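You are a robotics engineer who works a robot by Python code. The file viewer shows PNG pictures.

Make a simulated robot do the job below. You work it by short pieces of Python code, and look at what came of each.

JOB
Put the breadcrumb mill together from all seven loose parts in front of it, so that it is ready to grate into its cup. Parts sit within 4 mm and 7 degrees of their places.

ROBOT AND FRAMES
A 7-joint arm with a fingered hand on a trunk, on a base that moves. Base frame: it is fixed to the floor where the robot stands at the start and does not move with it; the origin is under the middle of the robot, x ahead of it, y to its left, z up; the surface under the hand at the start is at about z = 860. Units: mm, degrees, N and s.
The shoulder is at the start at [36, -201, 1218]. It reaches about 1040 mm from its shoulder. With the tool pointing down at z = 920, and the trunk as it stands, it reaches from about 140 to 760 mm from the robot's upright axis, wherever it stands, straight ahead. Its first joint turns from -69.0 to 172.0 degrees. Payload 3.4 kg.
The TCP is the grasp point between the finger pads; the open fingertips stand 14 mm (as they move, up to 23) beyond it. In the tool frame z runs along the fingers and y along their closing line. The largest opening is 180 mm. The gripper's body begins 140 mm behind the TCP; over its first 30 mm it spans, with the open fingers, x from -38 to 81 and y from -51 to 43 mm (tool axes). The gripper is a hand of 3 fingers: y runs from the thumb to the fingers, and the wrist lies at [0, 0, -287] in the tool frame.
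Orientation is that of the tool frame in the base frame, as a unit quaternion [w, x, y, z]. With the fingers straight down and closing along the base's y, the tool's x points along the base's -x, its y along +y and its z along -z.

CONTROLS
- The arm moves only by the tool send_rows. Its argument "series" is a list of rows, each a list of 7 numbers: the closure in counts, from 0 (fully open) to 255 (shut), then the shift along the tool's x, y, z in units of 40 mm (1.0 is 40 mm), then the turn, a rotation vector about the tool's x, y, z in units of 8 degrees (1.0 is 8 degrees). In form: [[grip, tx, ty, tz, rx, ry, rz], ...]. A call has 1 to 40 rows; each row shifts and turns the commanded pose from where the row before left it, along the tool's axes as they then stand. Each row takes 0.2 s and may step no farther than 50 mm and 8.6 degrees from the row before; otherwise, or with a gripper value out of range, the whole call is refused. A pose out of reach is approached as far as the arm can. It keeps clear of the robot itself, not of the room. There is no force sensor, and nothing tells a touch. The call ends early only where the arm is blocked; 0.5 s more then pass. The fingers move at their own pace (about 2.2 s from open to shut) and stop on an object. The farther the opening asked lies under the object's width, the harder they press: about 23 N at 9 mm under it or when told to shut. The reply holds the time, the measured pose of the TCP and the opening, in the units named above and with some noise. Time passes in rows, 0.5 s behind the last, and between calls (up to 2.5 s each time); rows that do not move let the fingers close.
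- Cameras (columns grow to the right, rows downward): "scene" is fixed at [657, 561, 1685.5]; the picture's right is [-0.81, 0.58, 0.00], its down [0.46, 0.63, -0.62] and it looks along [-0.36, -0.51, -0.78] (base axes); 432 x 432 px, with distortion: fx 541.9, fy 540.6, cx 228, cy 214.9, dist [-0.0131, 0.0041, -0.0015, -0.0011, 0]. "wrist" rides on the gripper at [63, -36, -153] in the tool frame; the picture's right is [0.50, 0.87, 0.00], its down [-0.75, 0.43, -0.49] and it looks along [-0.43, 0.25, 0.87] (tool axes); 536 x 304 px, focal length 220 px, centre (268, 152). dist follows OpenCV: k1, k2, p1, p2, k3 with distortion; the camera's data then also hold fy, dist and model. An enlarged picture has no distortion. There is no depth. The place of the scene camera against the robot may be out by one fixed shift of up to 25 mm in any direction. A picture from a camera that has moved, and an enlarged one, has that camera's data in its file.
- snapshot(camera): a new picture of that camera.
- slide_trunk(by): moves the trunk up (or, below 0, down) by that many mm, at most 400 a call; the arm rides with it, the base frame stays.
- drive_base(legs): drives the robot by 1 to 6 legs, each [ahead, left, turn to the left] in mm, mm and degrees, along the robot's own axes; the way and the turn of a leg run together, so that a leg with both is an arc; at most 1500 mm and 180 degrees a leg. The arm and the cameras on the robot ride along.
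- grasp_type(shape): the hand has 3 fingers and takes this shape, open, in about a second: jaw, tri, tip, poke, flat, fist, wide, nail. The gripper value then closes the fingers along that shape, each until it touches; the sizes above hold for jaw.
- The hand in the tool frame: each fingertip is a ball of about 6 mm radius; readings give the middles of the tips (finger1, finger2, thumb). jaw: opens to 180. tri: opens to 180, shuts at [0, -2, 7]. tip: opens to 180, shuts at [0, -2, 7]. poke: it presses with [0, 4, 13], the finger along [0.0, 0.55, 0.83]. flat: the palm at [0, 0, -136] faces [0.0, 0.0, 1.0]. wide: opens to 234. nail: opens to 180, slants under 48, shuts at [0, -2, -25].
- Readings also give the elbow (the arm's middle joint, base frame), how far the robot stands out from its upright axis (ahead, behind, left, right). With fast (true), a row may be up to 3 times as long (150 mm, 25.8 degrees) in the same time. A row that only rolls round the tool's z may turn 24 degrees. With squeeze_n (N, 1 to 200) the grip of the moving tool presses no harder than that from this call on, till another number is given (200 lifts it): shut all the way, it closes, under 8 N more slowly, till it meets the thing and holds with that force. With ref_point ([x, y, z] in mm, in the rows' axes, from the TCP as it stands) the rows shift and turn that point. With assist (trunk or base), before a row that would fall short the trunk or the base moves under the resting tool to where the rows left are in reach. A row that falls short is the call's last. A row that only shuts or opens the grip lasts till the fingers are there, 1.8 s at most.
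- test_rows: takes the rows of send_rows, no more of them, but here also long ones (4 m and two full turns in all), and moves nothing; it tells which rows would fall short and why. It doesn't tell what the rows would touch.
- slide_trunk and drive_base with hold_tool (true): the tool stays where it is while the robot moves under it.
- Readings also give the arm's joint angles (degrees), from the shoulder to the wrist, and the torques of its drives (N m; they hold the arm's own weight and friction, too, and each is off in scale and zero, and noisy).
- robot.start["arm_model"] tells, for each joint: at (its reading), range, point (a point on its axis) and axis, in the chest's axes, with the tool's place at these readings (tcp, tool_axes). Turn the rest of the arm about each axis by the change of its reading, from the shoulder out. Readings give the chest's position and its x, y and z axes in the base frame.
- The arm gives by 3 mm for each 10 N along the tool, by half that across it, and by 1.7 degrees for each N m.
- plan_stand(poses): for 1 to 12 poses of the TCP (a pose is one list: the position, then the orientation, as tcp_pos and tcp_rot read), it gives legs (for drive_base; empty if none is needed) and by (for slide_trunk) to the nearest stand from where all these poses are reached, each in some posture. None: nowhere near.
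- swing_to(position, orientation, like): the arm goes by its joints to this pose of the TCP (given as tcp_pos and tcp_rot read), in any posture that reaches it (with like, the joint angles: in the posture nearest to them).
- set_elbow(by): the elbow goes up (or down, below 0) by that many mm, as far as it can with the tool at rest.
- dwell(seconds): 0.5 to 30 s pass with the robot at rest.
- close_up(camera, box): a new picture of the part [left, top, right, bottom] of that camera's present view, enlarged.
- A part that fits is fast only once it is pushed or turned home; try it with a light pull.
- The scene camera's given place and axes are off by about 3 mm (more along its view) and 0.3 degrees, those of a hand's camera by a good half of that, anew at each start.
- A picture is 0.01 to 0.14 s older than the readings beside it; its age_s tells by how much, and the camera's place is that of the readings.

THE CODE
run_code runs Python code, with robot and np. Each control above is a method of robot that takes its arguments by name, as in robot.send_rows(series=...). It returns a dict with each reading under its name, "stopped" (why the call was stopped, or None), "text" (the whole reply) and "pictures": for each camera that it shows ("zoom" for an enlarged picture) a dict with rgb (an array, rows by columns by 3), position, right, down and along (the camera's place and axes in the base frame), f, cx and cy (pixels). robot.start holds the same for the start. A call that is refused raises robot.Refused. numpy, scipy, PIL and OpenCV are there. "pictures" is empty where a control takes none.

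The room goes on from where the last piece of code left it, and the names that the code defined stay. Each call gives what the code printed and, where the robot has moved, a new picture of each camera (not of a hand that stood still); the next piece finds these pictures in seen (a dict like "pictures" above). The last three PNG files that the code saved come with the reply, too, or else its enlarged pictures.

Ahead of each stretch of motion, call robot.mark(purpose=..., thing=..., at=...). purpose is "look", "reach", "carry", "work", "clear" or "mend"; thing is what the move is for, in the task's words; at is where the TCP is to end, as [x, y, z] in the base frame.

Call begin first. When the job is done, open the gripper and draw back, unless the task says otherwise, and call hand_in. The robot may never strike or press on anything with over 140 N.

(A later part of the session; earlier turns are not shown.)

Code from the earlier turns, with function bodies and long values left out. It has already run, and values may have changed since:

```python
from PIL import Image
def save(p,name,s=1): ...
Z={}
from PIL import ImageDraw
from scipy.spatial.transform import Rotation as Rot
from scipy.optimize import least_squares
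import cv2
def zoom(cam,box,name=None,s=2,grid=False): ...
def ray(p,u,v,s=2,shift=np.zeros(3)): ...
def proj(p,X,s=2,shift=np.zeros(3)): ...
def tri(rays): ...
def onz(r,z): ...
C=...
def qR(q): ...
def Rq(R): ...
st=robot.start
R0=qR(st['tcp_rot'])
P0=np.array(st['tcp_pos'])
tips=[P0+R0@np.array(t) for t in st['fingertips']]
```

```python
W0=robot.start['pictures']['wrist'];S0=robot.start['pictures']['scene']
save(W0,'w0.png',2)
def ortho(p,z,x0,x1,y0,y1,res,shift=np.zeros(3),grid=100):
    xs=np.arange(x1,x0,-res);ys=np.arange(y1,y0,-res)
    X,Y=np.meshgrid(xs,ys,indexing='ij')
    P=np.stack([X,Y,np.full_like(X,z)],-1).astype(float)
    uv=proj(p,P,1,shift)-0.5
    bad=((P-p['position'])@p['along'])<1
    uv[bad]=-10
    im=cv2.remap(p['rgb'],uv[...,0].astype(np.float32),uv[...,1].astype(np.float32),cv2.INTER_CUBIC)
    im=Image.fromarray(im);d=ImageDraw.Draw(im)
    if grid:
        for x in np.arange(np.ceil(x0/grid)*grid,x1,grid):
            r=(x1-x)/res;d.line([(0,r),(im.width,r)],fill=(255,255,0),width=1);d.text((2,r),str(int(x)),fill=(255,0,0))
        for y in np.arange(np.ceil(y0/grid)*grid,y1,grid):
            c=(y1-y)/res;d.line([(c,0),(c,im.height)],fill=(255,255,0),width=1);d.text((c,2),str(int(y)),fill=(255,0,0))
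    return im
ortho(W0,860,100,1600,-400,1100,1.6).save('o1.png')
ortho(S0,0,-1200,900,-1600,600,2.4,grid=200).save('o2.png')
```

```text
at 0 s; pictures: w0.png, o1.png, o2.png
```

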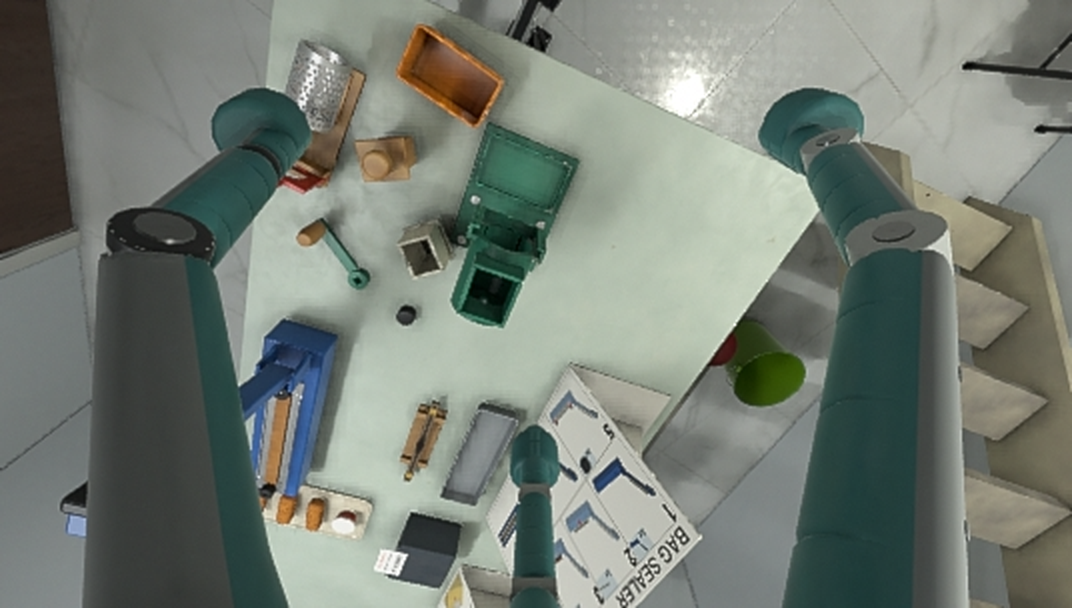

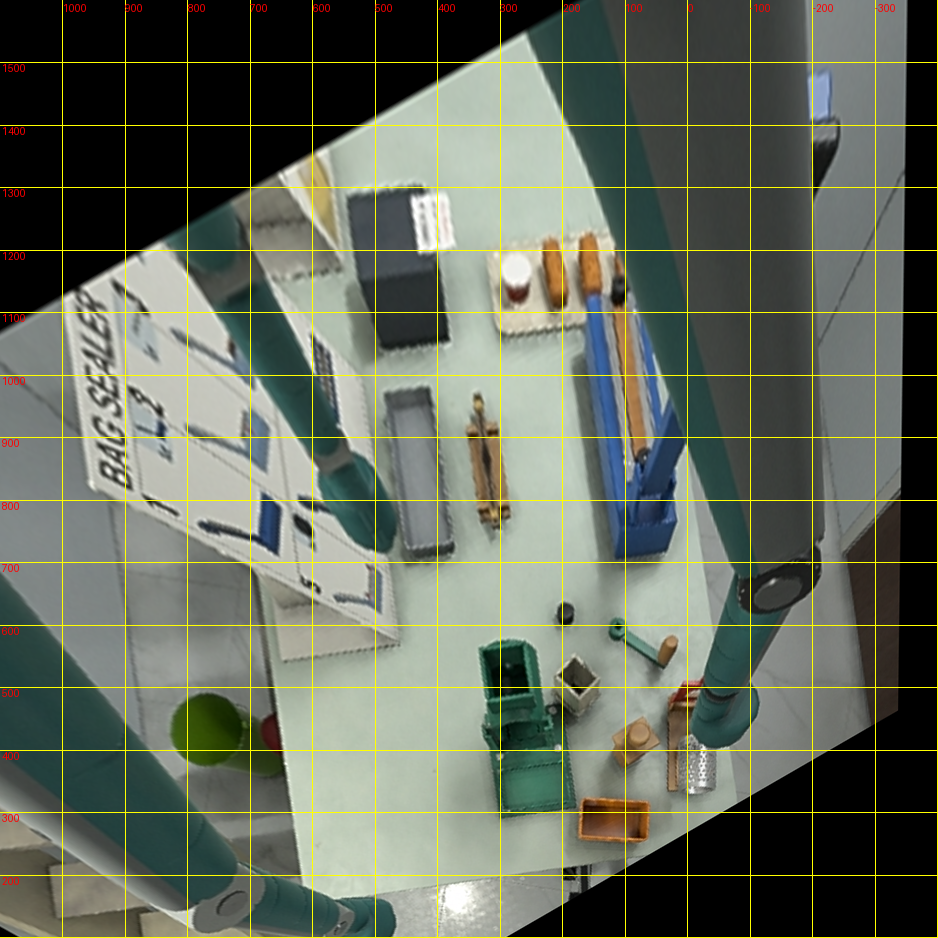

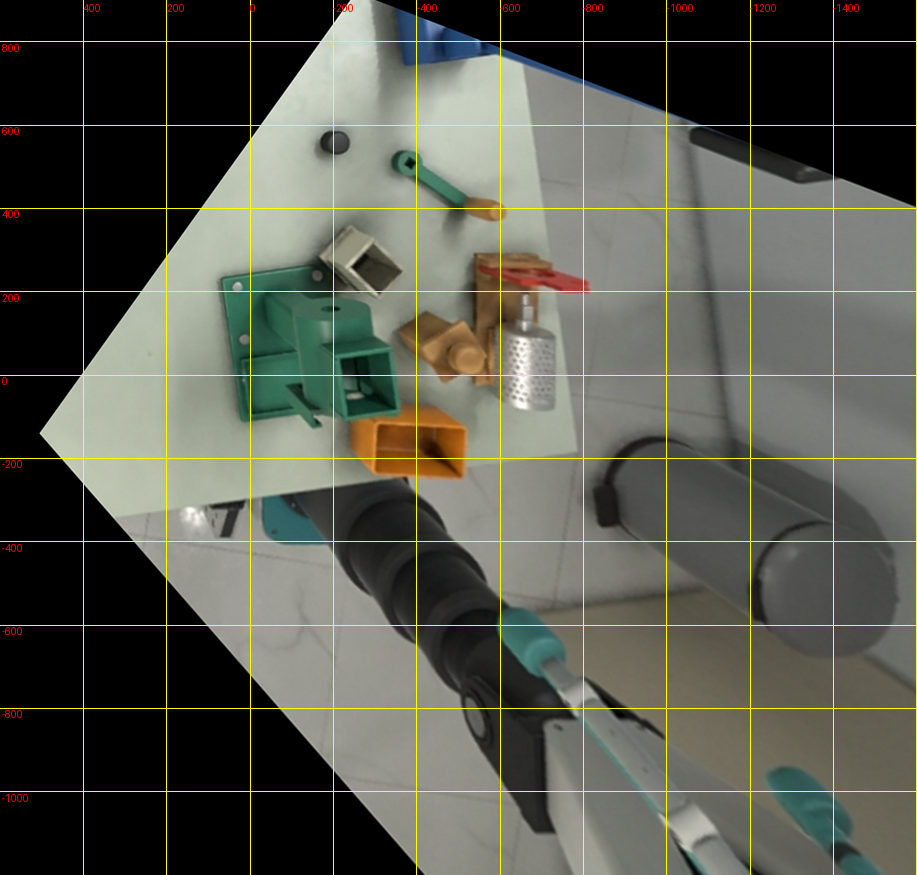

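```python
C.update({'st1':(('a',848,787),('wb',773,371)),'st2':(('s_cap',205,241),('w_small',549,479)),'pb':(('b',752,692),('wc',739,428))})
def adj(p,dp,dr):
    q=dict(p);R=Rot.from_rotvec(np.radians(dr)).as_matrix()
    q['position']=p['position']+dp
    for k in('right','down','along'): q[k]=R@p[k]
    return q
def res(x,ztab=860):
    r=[]
    for k,v in C.items():
        rs=[ray(adj(Z[v[0][0]],x[:3],x[3:6]),*v[0][1:]),ray(Z[v[1][0]],*v[1][1:])]
        n=np.cross(rs[0][1],rs[1][1]);n/=np.linalg.norm(n)
        r.append((rs[0][0]-rs[1][0])@n/0.7)
        if k in('st1','st2','pb'): r.append((tri(rs)[0][2]-ztab)/1.5)
    r+=list(x[3:6]/0.3)+list(x[:3]/25)
    return np.array(r)
s=least_squares(res,np.zeros(6));print(s.x,s.fun.round(1))
SC=s.x.copy()
for k,v in C.items():
    X,e=tri([ray(adj(Z[v[0][0]],SC[:3],SC[3:]),*v[0][1:]),ray(Z[v[1][0]],*v[1][1:])]);print(k,X,np.round(e,2))
def draw(p,polys,name,s=2,col=None):
    im=Image.fromarray(p['rgb']).resize((p['rgb'].shape[1]*s,p['rgb'].shape[0]*s),Image.LANCZOS);d=ImageDraw.Draw(im)
    for i,P in enumerate(polys):
        c=(255,0,255) if col is None else col[i]
        uv=proj(p,np.atleast_2d(P),s)
        if len(uv)==1: d.ellipse([uv[0,0]-2,uv[0,1]-2,uv[0,0]+2,uv[0,1]+2],fill=c)
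        else: d.line([tuple(a) for a in uv],fill=c,width=1)
    if name: im.save(name)
    return im
def circ(c,n,r,N=48):
    n=np.array(n,float);n/=np.linalg.norm(n);u=np.cross(n,[0.3,0.5,0.81]);u/=np.linalg.norm(u);v=np.cross(n,u)
    t=np.linspace(0,2*np.pi,N+1)[:,None];return np.array(c)+r*(np.cos(t)*u+np.sin(t)*v)
def boots(st,off=6.3,rad=12.3,zs=(-10,12)):
    R=qR(st['tcp_rot']);P=np.array(st['tcp_pos']);out=[]
    for t in st['fingertips']:
        t=np.array(t);e=np.array([t[0],t[1],0]);e/=np.linalg.norm(e)
        for z in zs: out.append(circ(P+R@(t+e*off+[0,0,z-7.4]),R[:,2],rad))
        out.append(P+R@t)
    return out
draw(adj(Z['s_f1'],SC[:3],SC[3:]),boots(st),'a.png');draw(Z['w_f1'],boots(st),'b.png');draw(Z['w_f2'],boots(st),'c.png')
```

```text
[  0.93  -5.31 -15.99   0.19   0.07   0.15] [ 0.3  0.5 -1.6 -0.4 -0.1  0.3 -0.3  0.   0.2  0.1 -0.1 -0.1  0.7  0.3  0.3 -0.2  0.2 -0.1 -0.6  0.1 -0.2 -0.2  0.7  0.6  0.2  0.5  0.  -0.2 -0.6]
hopA [480.   146.03 928.78] [0.12 0.12]
hopB [448.74 176.43 929.58] [0.18 0.18]
hopC [484.14 212.57 929.56] [0.57 0.57]
hopD [514.96 182.84 929.01] [0.13 0.13]
bolt1 [460.13 216.09 870.06] [0.04 0.04]
bolt2 [387.17 298.33 870.27] [0.11 0.11]
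so1 [ 391.74  227.38 1067.55] [0.1 0.1]
so2 [ 383.93  276.04 1067.34] [0.01 0.01]
so3 [ 440.23  284.68 1067.7 ] [0.06 0.06]
so4 [ 447.36  235.2  1066.91] [0.05 0.05]
hub [588.78 112.95 874.  ] [0.03 0.03]
knob [540.04  41.77 915.69] [0.04 0.04]
cap [611.58 195.63 877.32] [0.26 0.26]
base1 [290.93 299.85 864.02] [0.11 0.11]
tr1 [300.23 293.64 872.53] [0.11 0.11]
tr2 [365.1  303.26 873.12] [0.07 0.07]
push [393.45  95.41 952.11] [0.07 0.07]
st1 [366.32 405.67 859.16] [0.04 0.04]
st2 [622.36 149.37 859.75] [0.03 0.03]
pb [395.16 120.95 861.08] [0.06 0.06]
at 0 s; pictures: a.png, b.png, c.png
```

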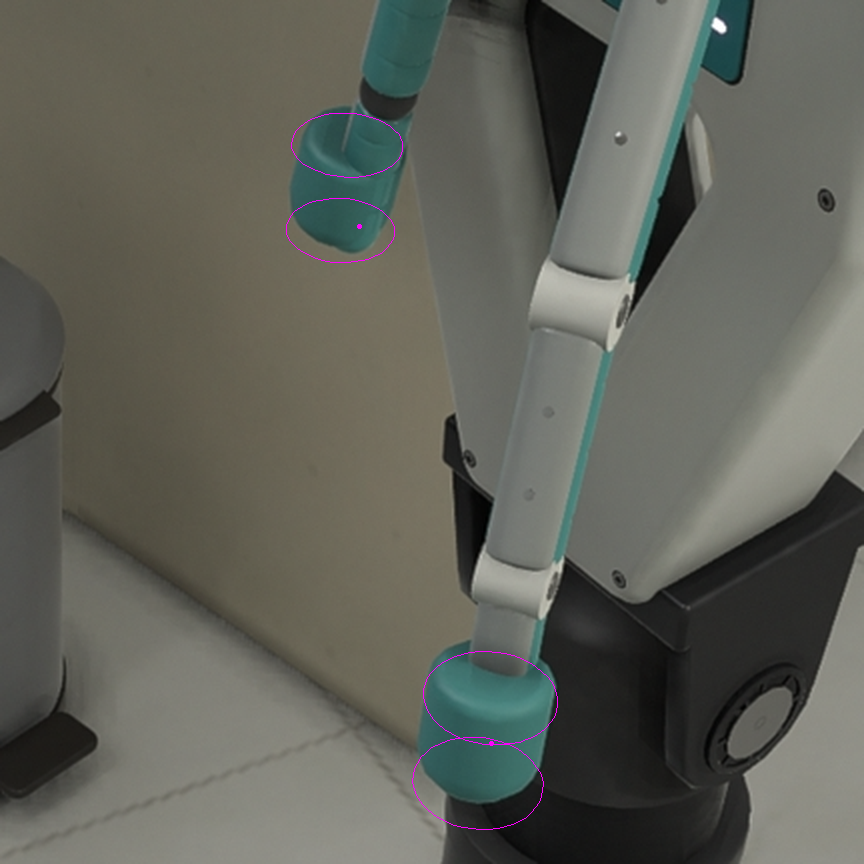

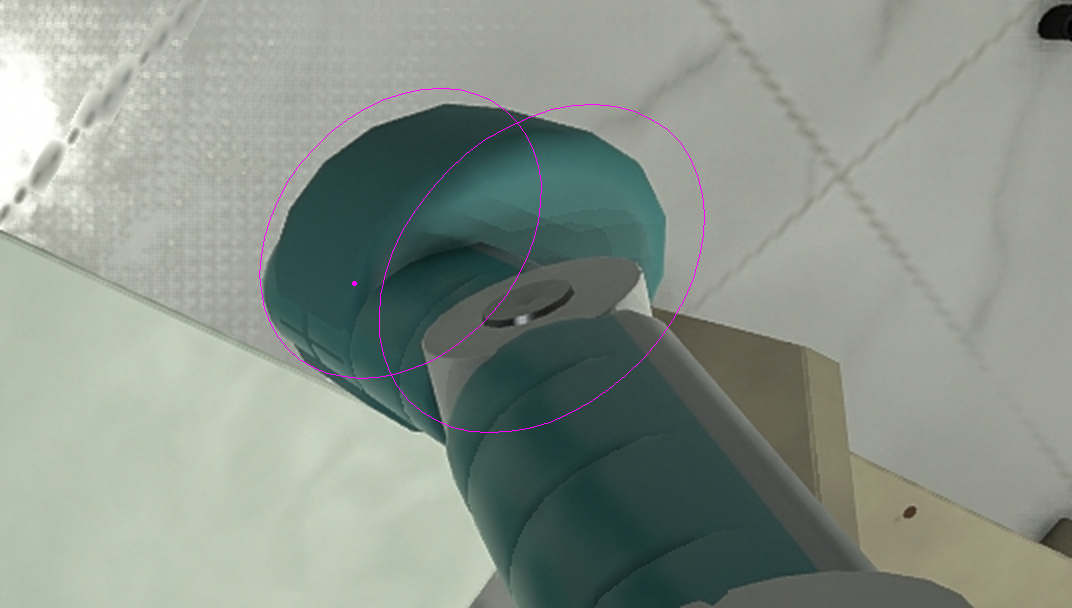

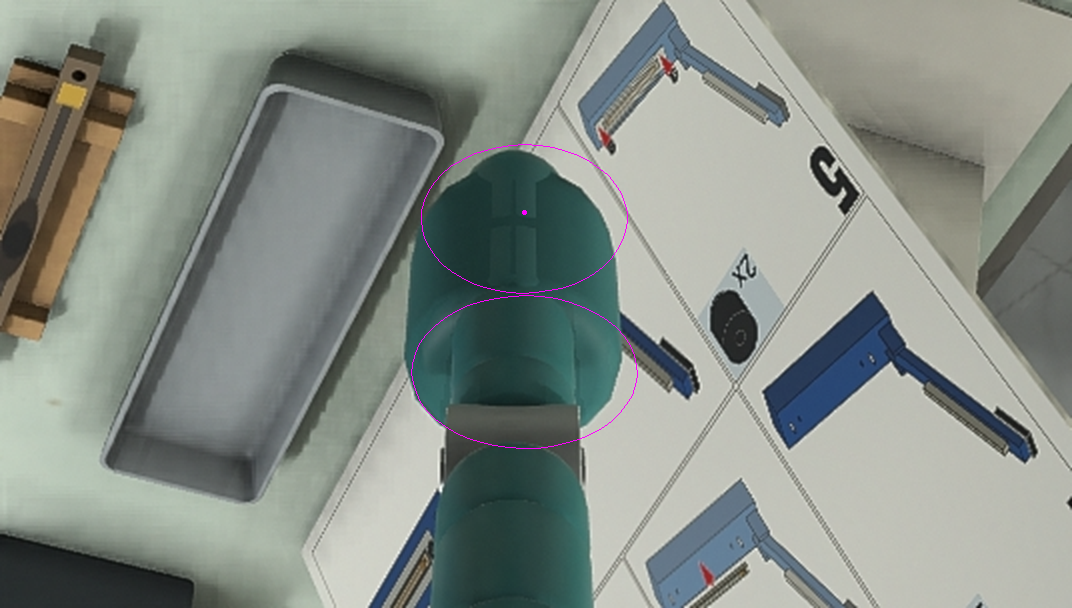

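```python
def cam(n):
    p=Z[n] if isinstance(n,str) else n
    if abs(p['position'][0]-657)<0.01 and abs(p['position'][2]-1685.5)<0.01: return adj(p,SC[:3],SC[3:])
    return p
def Rz(d): return Rot.from_euler('z',d,degrees=True).as_matrix()
def Rx(d): return Rot.from_euler('x',d,degrees=True).as_matrix()
def Ry(d): return Rot.from_euler('y',d,degrees=True).as_matrix()
MO=np.array([415.84,255.83,0]);MY=8.4;RM=Rz(MY)
def M(p): return np.asarray(p,float)@RM.T+MO
def toM(P): return (np.asarray(P,float)-MO)@RM
def T(*obs):
    return tri([ray(cam(n),u,v) for n,u,v in obs])
def onplane(r,P,n):
    o,d=r;return o+d*((np.array(P)-o)@n)/(d@n)
def crop(n,box,name,k=4,polys=None):
    p=cam(n)
    im=draw(p,polys or [],None,s=2*k) if False else Image.fromarray(p['rgb'])
    l,t,r,b=box
    q=dict(p);im=im.resize(((r-l)*k//2,(b-t)*k//2),Image.LANCZOS,box=(l/2,t/2,r/2,b/2))
    # new camera for display scale 2
    q['f']=p['f']*k/2;q['cx']=(p['cx']-l/2)*k/2;q['cy']=(p['cy']-t/2)*k/2;q.pop('fy',None)
    d=ImageDraw.Draw(im)
    for P in polys or []:
        uv=proj(q,np.atleast_2d(P),2)
        if len(uv)==1: d.ellipse([uv[0,0]-2,uv[0,1]-2,uv[0,0]+2,uv[0,1]+2],fill=(255,0,255))
        else: d.line([tuple(a) for a in uv],fill=(255,0,255),width=1)
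    q['rgb']=np.array(im.resize((im.width//2,im.height//2),Image.LANCZOS))
    Z[name]=q;im.save(name+'.png')
crop('w_top',[340,0,800,300],'c1',5)
crop('s_top',[600,280,864,660],'c2',5)
crop('s_top',[0,440,330,864],'c3',4)
for k in C: 
    v=C[k];print(k,toM(T(*v)[0]))
```

```text
hopA [  47.43 -117.99  928.78]
hopB [ 20.95 -83.35 929.58]
hopC [ 61.25 -52.77 929.56]
hopD [ 87.39 -86.69 929.01]
bolt1 [ 38.01 -45.79 870.06]
bolt2 [-22.15  46.23 870.27]
so1 [ -28.    -24.63 1067.55]
so2 [ -28.62   24.65 1067.34]
so3 [  28.34   24.98 1067.7 ]
so4 [  28.17  -25.01 1066.91]
hub [ 150.22 -166.61  874.  ]
knob [  91.6  -229.91  915.69]
cap [184.85 -88.15 877.32]
base1 [-117.14   61.79  864.02]
tr1 [-108.85   54.3   872.53]
tr2 [-43.27  54.33 873.12]
push [ -45.59 -155.43  952.11]
st1 [-27.1  155.47 859.16]
st2 [ 188.76 -135.49  859.75]
pb [ -40.16 -130.41  861.08]
at 0 s; pictures: c1.png, c2.png, c3.png
```

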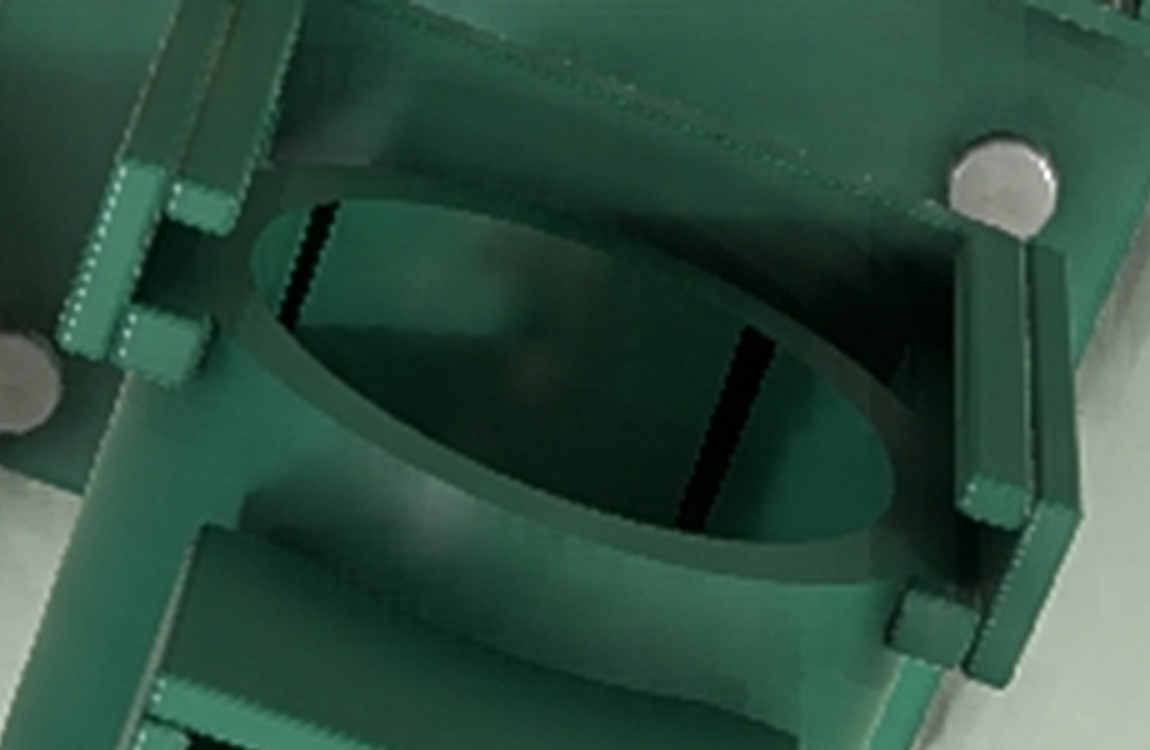

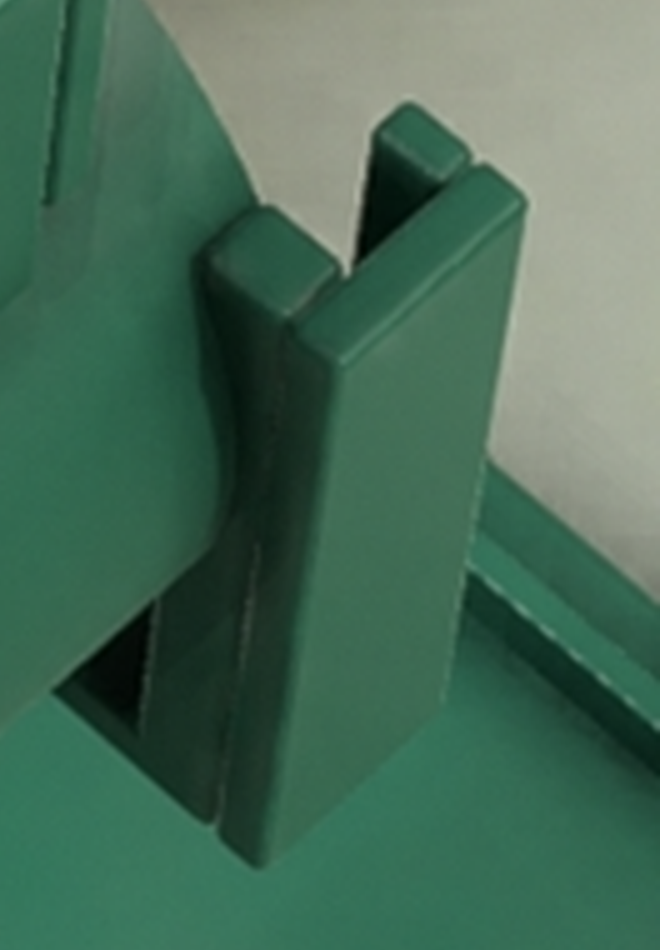

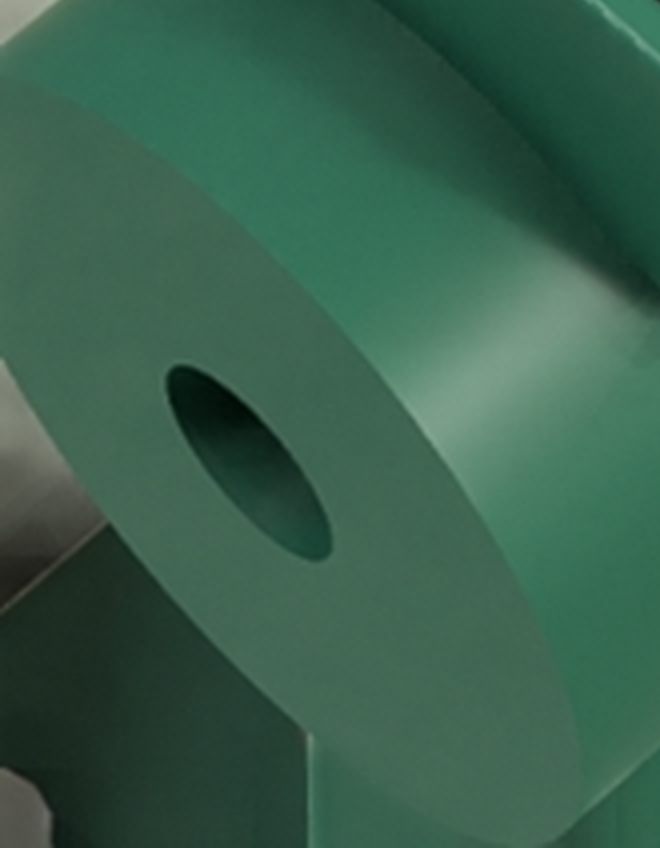

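```python
for a,b in [((343,368),(1005,688)),((528,203),(1083,512)),((410,97),(970,478)),((372,133),(957,510)),((265,203),(906,589)),((205,252),(886,645))]:
    X,e=T(('c2',*a),('c1',*b));print(toM(X),np.round(e,2))
zt=toM(X)[2]
print('right guide')
for uv in [(122,158),(57,345),(103,360),(178,178),(243,196),(228,238),(133,303),(212,322)]:
    print(uv,toM(onz(ray(cam('c1'),*uv),zt)))
print('guide bottom',toM(onplane(ray(cam('c2'),262,870),M([0,45,0]),RM[:,1])))
a_=RM[:,0]
def fitcirc(n,pts,xm):
    P=np.array([toM(onplane(ray(cam(n),*uv),M([xm,0,0]),a_)) for uv in pts])
    s=least_squares(lambda c:np.hypot(P[:,1]-c[0],P[:,2]-c[1])-c[2],[0,1010,20]);return s.x,np.abs(s.fun).max()
mi=[(250,255),(280,213),(370,199),(480,212),(600,250),(720,310),(820,375),(880,440),(893,490),(860,532),(780,545),(680,532),(560,495),(440,440),(340,372),(275,305)]
for xm in(-40,-42,-44,-46): print(xm,fitcirc('c1',mi,xm))
mo=[(240,345),(330,425),(450,492),(600,552),(720,577),(850,584),(330,165),(450,180)]
for xm in(-42,-44): print('outer',xm,fitcirc('c1',mo,xm))
ho=[(165,382),(182,363),(215,378),(260,417),(300,468),(330,525),(332,552),(315,562),(275,545),(225,497),(185,440)]
fo=[(0,72),(120,122),(230,212),(340,325),(440,455),(520,590),(570,720),(578,800),(0,355),(105,523),(200,632),(308,735)]
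for xm in(48,50,52,54,56): print(xm,fitcirc('c3',ho,xm),fitcirc('c3',fo,xm))
```

```text
[ -34.41   39.95 1029.48] [0.13 0.13]
[ -50.5    39.92 1029.03] [0.06 0.06]
[ -50.32   30.56 1029.94] [0.13 0.13]
[ -47.21   30.6  1029.49] [0.03 0.03]
[ -39.38   29.4  1029.27] [0.08 0.08]
[ -34.36   29.5  1029.65] [0.07 0.07]
right guide
(122, 158) [ -50.61  -39.38 1029.65]
(57, 345) [ -34.32  -39.53 1029.65]
(103, 360) [ -34.45  -35.84 1029.65]
(178, 178) [ -50.67  -34.92 1029.65]
(243, 196) [ -51.13  -29.86 1029.65]
(228, 238) [ -47.5   -29.88 1029.65]
(133, 303) [ -39.78  -35.08 1029.65]
(212, 322) [ -40.55  -28.92 1029.65]
guide bottom [-27.17  45.   986.29]
-40 (array([   0.3 , 1009.67,   27.62]), np.float64(0.9284525680218252))
-42 (array([  -0.11, 1014.9 ,   27.28]), np.float64(0.9171591855134658))
-44 (array([  -0.52, 1020.14,   26.95]), np.float64(0.9058664891261863))
-46 (array([  -0.93, 1025.37,   26.61]), np.float64(0.8945732282692092))
outer -42 (array([  -0.26, 1015.68,   33.86]), np.float64(0.885842081709761))
outer -44 (array([  -0.67, 1020.9 ,   33.44]), np.float64(0.8749347363119284))
48 (array([  -0.17, 1009.28,    8.79]), np.float64(0.1779092951060548)) (array([  -0.66, 1009.41,   34.18]), np.float64(0.9487370006349423))
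50 (array([   2.05, 1014.89,    8.72]), np.float64(0.1763971168891718)) (array([   1.56, 1015.02,   33.89]), np.float64(0.9406727089127855))
52 (array([   4.27, 1020.5 ,    8.64]), np.float64(0.1748848680697801)) (array([   3.79, 1020.63,   33.6 ]), np.float64(0.9326085250224665))
54 (array([   6.5 , 1026.11,    8.57]), np.float64(0.17337269243858877)) (array([   6.02, 1026.24,   33.31]), np.float64(0.9245444154323579))
56 (array([   8.72, 1031.72,    8.49]), np.float64(0.17186047148114802)) (array([   8.24, 1031.86,   33.02]), np.float64(0.916480154542775))
at 0 s; pictures: none, as the robot has not moved
```

```python
def rayline(r,P,d):
    o,v=r;n=np.cross(v,d);n/=np.linalg.norm(n);return abs((o-P)@n)
def raycirc(r,C_,n,R):
    # distance of ray from circle (min over samples)
    o,v=r;Q=circ(C_,n,R,720)-o
    return np.linalg.norm(np.cross(Q,v),axis=1).min()
sil=[('s_drum',205,341),('s_drum',410,235),('s_drum',620,127),('s_drum',372,654),('s_drum',770,447),('wc',381,68),('wc',342,208),('wc',541,150),('wc',486,320)]
rimo=[('s_drum',645,126),('s_drum',700,170),('s_drum',755,252),('s_drum',786,335),('s_drum',795,400),('wc',392,58),('wc',440,69),('wc',500,101),('wc',535,133)]
def rs(x):
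    P=x[:3];d=Rz(x[3])[:,0];R=x[4]
    r=[rayline(ray(cam(n),u,v),P,d)-R for n,u,v in sil]
    r+=[raycirc(ray(cam(n),u,v),P,d,R) for n,u,v in rimo]
    return r
s=least_squares(rs,[320,0,900,5,26],diff_step=1e-4);print(s.x,np.round(s.fun,1))
DP=s.x[:3];DY=s.x[3];DR=s.x[4];dd=Rz(DY)[:,0]
def along(n,u,v,P=None,d=None):
    P=DP if P is None else P;d=dd if d is None else d
    o,w=ray(cam(n),u,v);A=np.stack([d,-w],1);t=np.linalg.lstsq(A,o-P,rcond=None)[0];return t[0],np.linalg.norm(P+d*t[0]-o-w*t[1])
print('tip',along('s_drum',39,624))
polys=[circ(DP+dd*t,dd,r) for t,r in[(0,DR),(72,DR),(74,DR-2),(74,8),(87,8),(118,4)]]
draw(cam('s_drum'),polys,'a.png');draw(cam('wc'),polys,'b.png')
zoom('scene',[222,198,294,270],'s_cup');zoom('wrist',[180,6,270,68],'w_cup');
draw(cam('s_drum'),polys,'a.png');
```

```text
[319.18   2.88 902.5   -0.4   26.77] [-1.3 -1.1 -1.1  0.8  1.8  0.9  0.9 -2.1 -1.3  4.7  2.7  5.8  2.5  4.   4.2  2.1  2.2  3.3]
tip (np.float64(129.21391407233892), np.float64(0.38757543617856444))
at 0 s; pictures: z_s_cup.png, z_w_cup.png, a.png
```

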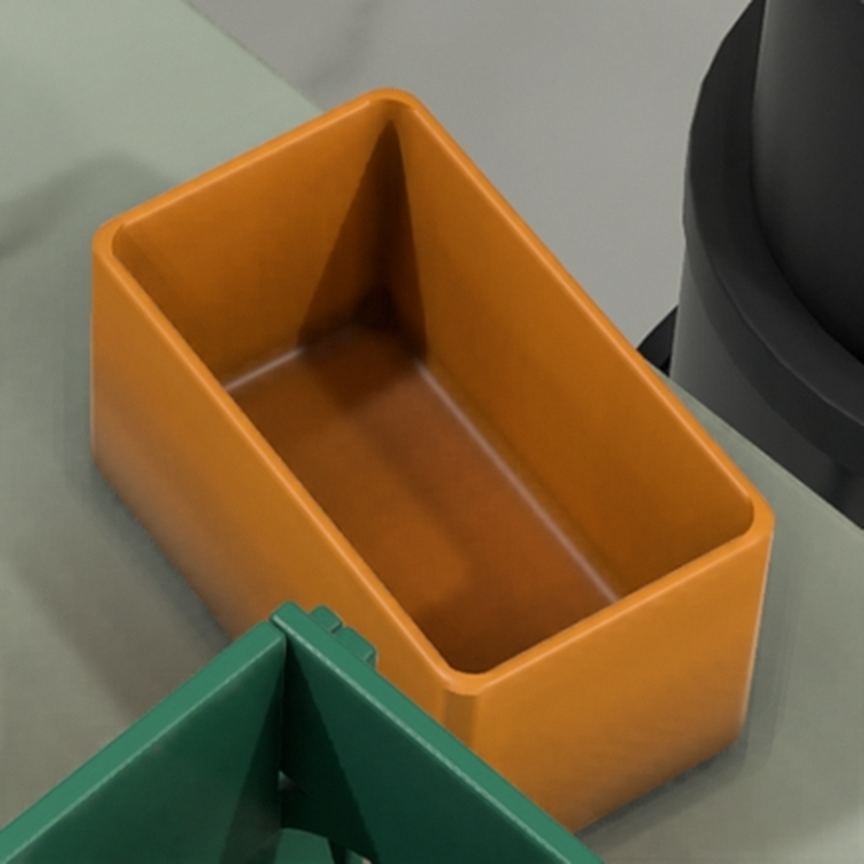

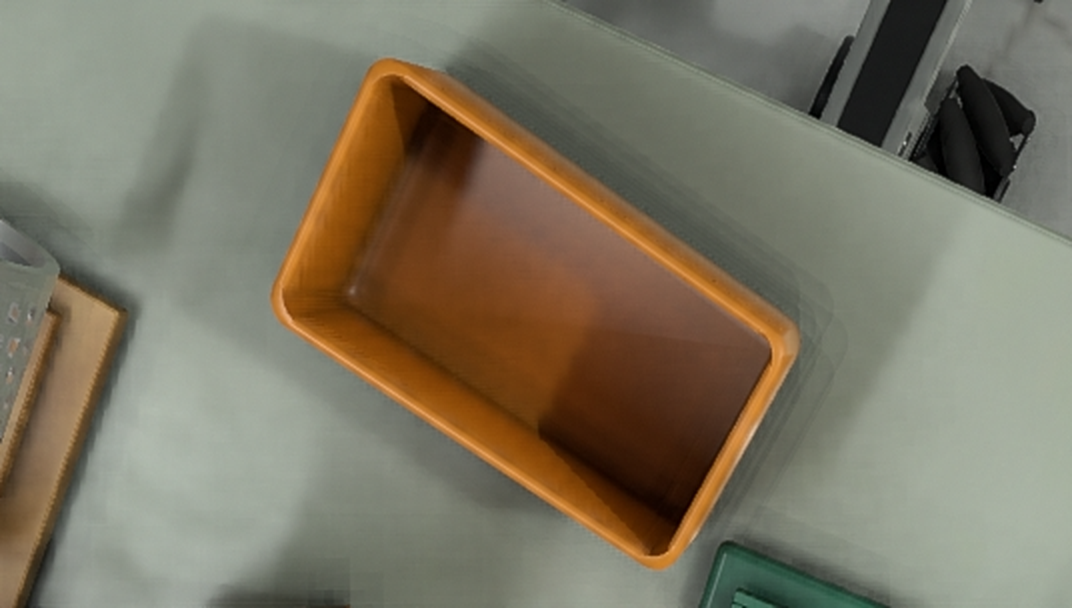

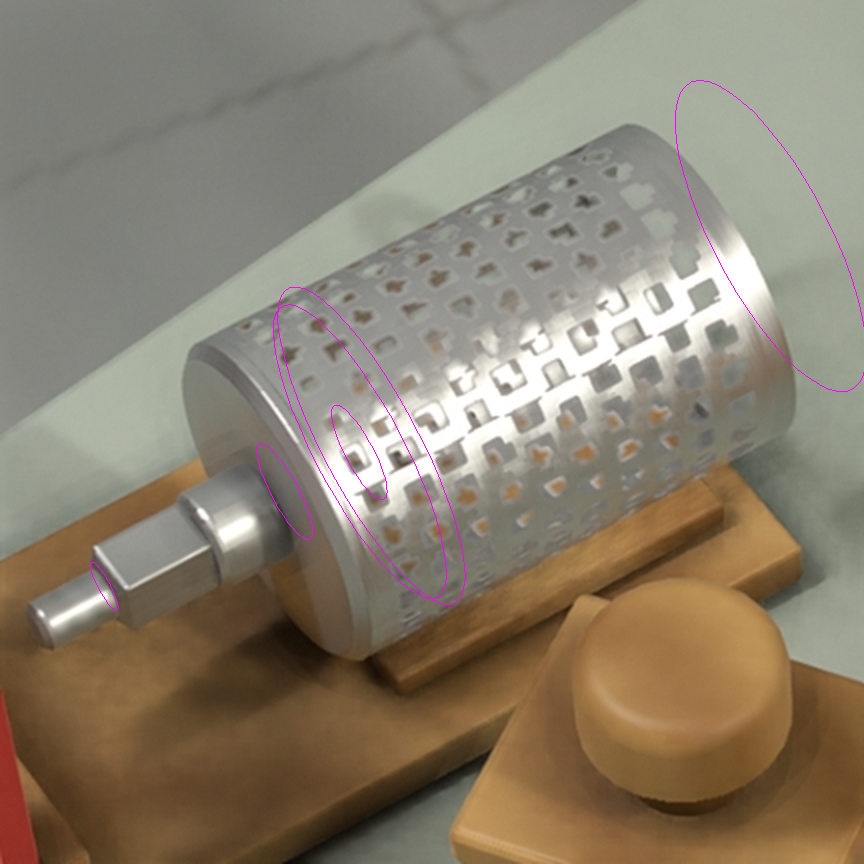

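```python
def raycirc(r,C_,n,R):
    X=onplane(r,C_,n);e=X-C_;rho=np.linalg.norm(e);e/=rho
    t=np.cross(n,e);m=np.cross(r[1],t);m/=np.linalg.norm(m)
    return (rho-R)*abs(e@m)
s=least_squares(rs,[335,3,895,1,26]);print(s.x,np.round(s.fun,1))
DP=s.x[:3];DY=s.x[3];DR=s.x[4];dd=Rz(DY)[:,0]
print('tip',along('s_drum',39,624))
polys=[circ(DP+dd*t,dd,r) for t,r in[(0,DR),(72,DR),(74,DR-2),(74,8),(87,8),(118,4)]]
draw(cam('s_drum'),polys,'a.png');draw(cam('wc'),polys,'b.png')
# cup: rim corners (middle of the rounded rim)
for a,b in [((392,96),(386,68)),((101,242),(279,303)),((466,685),(658,563)),((764,519),(788,343))]:
    print('cup',T(('s_cup',*a),('w_cup',*b)))
# gate
print('gate',T(('s_gate',360,447),('w_f3',701,507)),T(('s_gate',391,435),('w_f3',703,490)))
for a,b in [((750,340),(585,166)),((250,603),(464,505))]:
    print('rack',T(('b',*a),('wc',*b)))
```

```text
[328.93  -1.43 894.45  -0.65  26.9 ] [-0.1  0.1  0.3 -0.1  0.6 -0.1 -0.3 -0.5  0.6  0.1  0.3  0.3 -0.2 -0.7 -0.4  1.2  1.  -1.1]
tip (np.float64(117.41663282027555), np.float64(0.48076403635557413))
cup (array([254.78,  78.42, 913.75]), [np.float64(0.40093160671089556), np.float64(0.40093160671092465)])
cup (array([306.46,  74.87, 912.44]), [np.float64(0.3315898603599753), np.float64(0.3315898603600037)])
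cup (array([312.07, 169.69, 914.4 ]), [np.float64(0.33349069840774526), np.float64(0.33349069840775436)])
cup (array([258.7 , 173.08, 914.44]), [np.float64(1.3097126769222265), np.float64(1.3097126769222234)])
gate (array([471.49,  31.15, 936.4 ]), [np.float64(0.5949621977545285), np.float64(0.5949621977545378)]) (array([466.62,  30.13, 934.71]), [np.float64(0.14262287929972278), np.float64(0.1426228792997764)])
rack (array([334.59,  31.33, 859.9 ]), [np.float64(0.7422185832005209), np.float64(0.7422185832005513)])
rack (array([482.75,  31.41, 865.7 ]), [np.float64(0.8414587864242683), np.float64(0.8414587864244029)])
at 0 s; pictures: a.png, b.png
```

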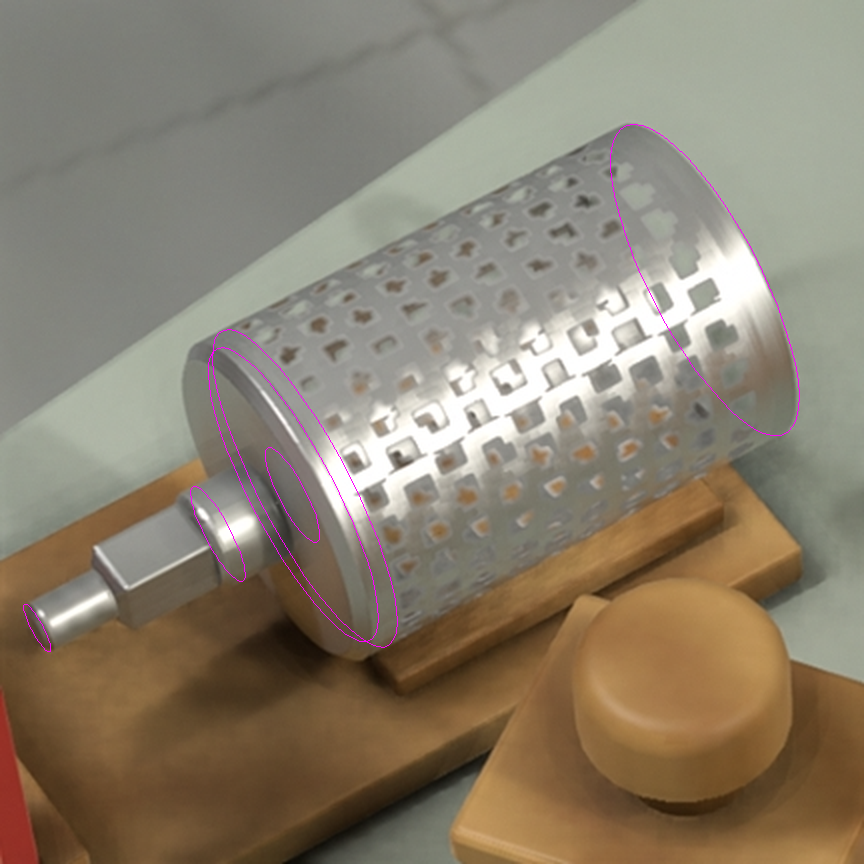

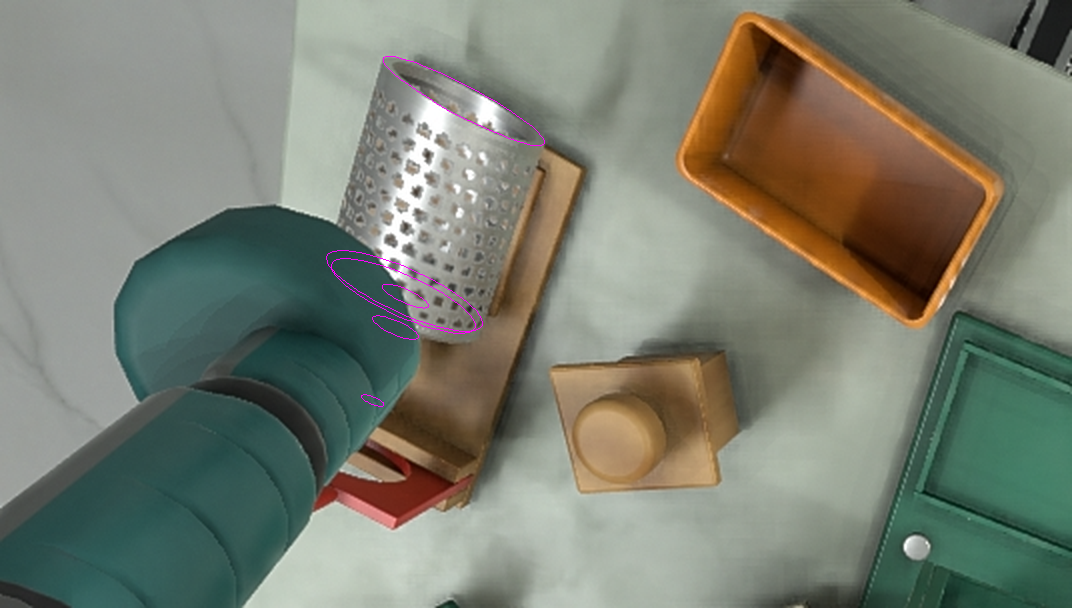

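```python
AM=robot.start['arm_model']
AT=np.array(AM['at']);RG=np.array(AM['range']);PT=np.array(AM['point']);AX=np.array(AM['axis']);AX/=np.linalg.norm(AX,axis=1)[:,None]
TA=np.array(AM['tool_axes']).T
def fk(q):
    R=np.eye(3);t=np.zeros(3);pts=[]
    for i in range(7):
        pts.append(R@PT[i]+t)
        Ri=Rot.from_rotvec(AX[i]*np.radians(q[i]-AT[i])).as_matrix()
        t=t+R@(PT[i]-Ri@PT[i]);R=R@Ri
    return R@np.array(AM['tcp'])+t,R@TA,np.array(pts)
CH0=np.array(st['chest position']);CA0=np.array(st['chest axes']).T
def chest(x,y,h,dz=0): return Rz(h)@CH0+np.array([x,y,dz]),Rz(h)@CA0
def ik(P,R,ch,q0=None,n=12,seed=0):
    c,A=ch;Pc=A.T@(np.array(P)-c);Rc=A.T@R;rng=np.random.default_rng(seed);out=[]
    mid=RG.mean(1);half=(RG[:,1]-RG[:,0])/2
    for k in range(n):
        s0=np.clip(q0,RG[:,0]+1,RG[:,1]-1) if(k==0 and q0 is not None) else mid+half*rng.uniform(-.8,.8,7)
        def f(q):
            p,r,_=fk(q);return np.r_[p-Pc,np.degrees(Rot.from_matrix(r@Rc.T).as_rotvec())*3,0.6*((q-mid)/half)**3]
        s=least_squares(f,s0,bounds=(RG[:,0],RG[:,1]),max_nfev=60)
        if np.linalg.norm(s.fun[:6])<1.5:
            if not any(np.abs(s.x-o[0]).max()<8 for o in out):
                out.append((s.x,(np.minimum(s.x-RG[:,0],RG[:,1]-s.x)).min(),fk(s.x)[2]@A.T+c))
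    return sorted(out,key=lambda o:-o[1])
def frame(z,y):
    z=np.array(z,float);z/=np.linalg.norm(z);y=np.array(y,float);y=y-z*(y@z);y/=np.linalg.norm(y);return np.stack([np.cross(y,z),y,z],1)
def down(ydeg): return frame([0,0,-1],Rz(ydeg)[:,0])
def show(name,P,R,ch,**k):
    o=ik(P,R,ch,**k)
    print(name,'none' if not o else '')
    for q,m,p in o[:2]: print('   ',q.round(),round(m),'elbow',p[3].round(),'wrist',p[5].round())
print(CA0@fk(AT)[0]+CH0)
Rdp=frame(Ry(12)[:,0],[0,0,-1]);Rdi=RM@Rdp
for stand in[(-300,0,0),(-250,-100,30),(-150,-250,70)]:
    ch=chest(*stand);print('STAND',stand)
    show('pick',[332,-1,898],Rdp,ch,n=6);show('ins',M([-140,0,1012]),frame(a_,[0,0,-1]),ch,n=6);show('ins2',M([-50,0,1030]),frame(a_,[0,0,-1]),ch,n=6)
    show('gate',[469,-3,950],down(180),ch,n=6);show('gate2',M([-44,0,1120]),down(188),ch,n=6)
print(robot.plan_stand(poses=[[332,-1,898]+Rq(Rdp),list(M([-170,0,1012]))+Rq(frame(a_,[0,0,-1])),list(M([-50,0,1030]))+Rq(frame(a_,[0,0,-1]))]))
```

```text
[ 277.23  230.45 1288.97]
STAND (-300, 0, 0)
pick 
    [  25.   21.  -66.  107.  -46.  -70. -102.] 37 elbow [-112. -311.  881.] wrist [ 51.  -1. 958.]
    [  -2.  -11.  -30.  106.  -56.  -39. -137.] 12 elbow [-269. -113.  842.] wrist [ 51.  -1. 958.]
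ins 
    [  35.   -4.  -79.   94.  -56.  -77. -103.] 19 elbow [ -58. -142.  898.] wrist [  -7.  193. 1012.]
    [  15.  -13.  -60.   92.  -72.  -56. -114.] 10 elbow [-172.  -85.  862.] wrist [  -7.  193. 1012.]
ins2 
    [ 50.  -4. -82.  83. -43. -75. -94.] 19 elbow [  17. -139.  961.] wrist [  82.  207. 1030.]
    [  32.  -12.  -62.   81.  -60.  -59. -108.] 11 elbow [-71. -90. 903.] wrist [  82.  207. 1030.]
gate none
gate2 none
STAND (-250, -100, 30)
pick 
    [ 11.  27. -40. 133. 132.  92.  62.] 11 elbow [  23. -357.  874.] wrist [ 51.  -1. 958.]
ins 
    [ 35.   5. -61. 114. 122.  97.  58.] 18 elbow [  73. -148.  901.] wrist [  -7.  193. 1012.]
    [  13.  -14.  -44.   93.  -85.  -67. -112.] 9 elbow [-102. -115.  859.] wrist [  -7.  193. 1012.]
ins2 
    [ 42.   7. -54. 107. 131.  90.  60.] 25 elbow [ 115. -146.  932.] wrist [  82.  207. 1030.]
    [  24.  -11.  -39.   87.  -76.  -65. -112.] 12 elbow [-32. -96. 878.] wrist [  82.  207. 1030.]
gate 
    [ 100.   40. -100.   60.  -83.   88.   49.] 27 elbow [ 264. -295. 1248.] wrist [ 469.   -3. 1237.]
    [  86.   40.  -72.   60. -102.   99.   49.] 16 elbow [ 264. -291. 1189.] wrist [ 469.   -3. 1237.]
gate2 
    [ 110.   -0. -102.   21.  -72.  102.   43.] 13 elbow [ 185.  -43. 1326.] wrist [ 372.  249. 1407.]
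STAND (-150, -250, 70)
pick 
    [-12.  -1. -14. 139. 100.  89.  55.] 5 elbow [  14. -348.  839.] wrist [ 51.  -1. 958.]
ins 
    [  22.   -5.  -30.   90.  -85.  -93. -109.] 18 elbow [  59. -126.  867.] wrist [  -7.  193. 1012.]
    [ 20.  -5. -28. 112.  93.  92.  50.] 18 elbow [  51. -138.  861.] wrist [  -7.  193. 1012.]
ins2 
    [  26.    1.  -24.   89.  -78.  -87. -110.] 24 elbow [ 107. -115.  877.] wrist [  82.  207. 1030.]
    [ 24.  -1. -18. 111. 102.  85.  49.] 22 elbow [  95. -125.  870.] wrist [  82.  207. 1030.]
gate 
    [-15. 111.   0.  94. -70.  71.  74.] 36 elbow [ 413. -340. 1341.] wrist [ 469.   -3. 1237.]
    [ 84.  85. -77.  94. -91.  94.  78.] 21 elbow [ 430. -357. 1215.] wrist [ 469.   -3. 1237.]
gate2 
    [ 119.   42. -109.   57.  -74.   99.   75.] 16 elbow [ 367. -101. 1341.] wrist [ 372.  249. 1407.]
    [114.  43. -99.  57. -80. 103.  76.] 12 elbow [ 371.  -97. 1323.] wrist [ 372.  249. 1407.]
{'stopped': None, 'text': 'legs: [[-75.0, 0.0, 0.0]]\nby: 0.0', 'legs': [[-75.0, 0.0, 0.0]], 'by': 0.0, 'pictures': {}}
at 0 s; pictures: scene, wrist
```

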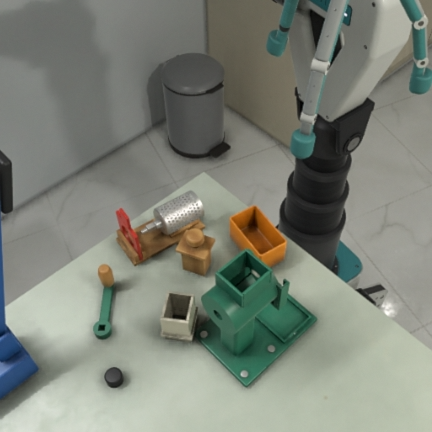

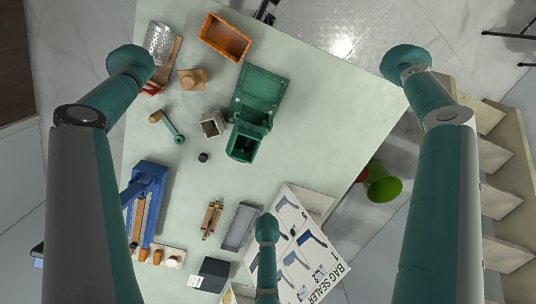

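```python
zoom('scene',[0,130,140,410],'s_seal');zoom('wrist',[10,140,200,290],'w_seal');zoom('scene',[310,220,432,342],'s_base')
```

```text
at 0 s; pictures: z_s_seal.png, z_w_seal.png, z_s_base.png
```

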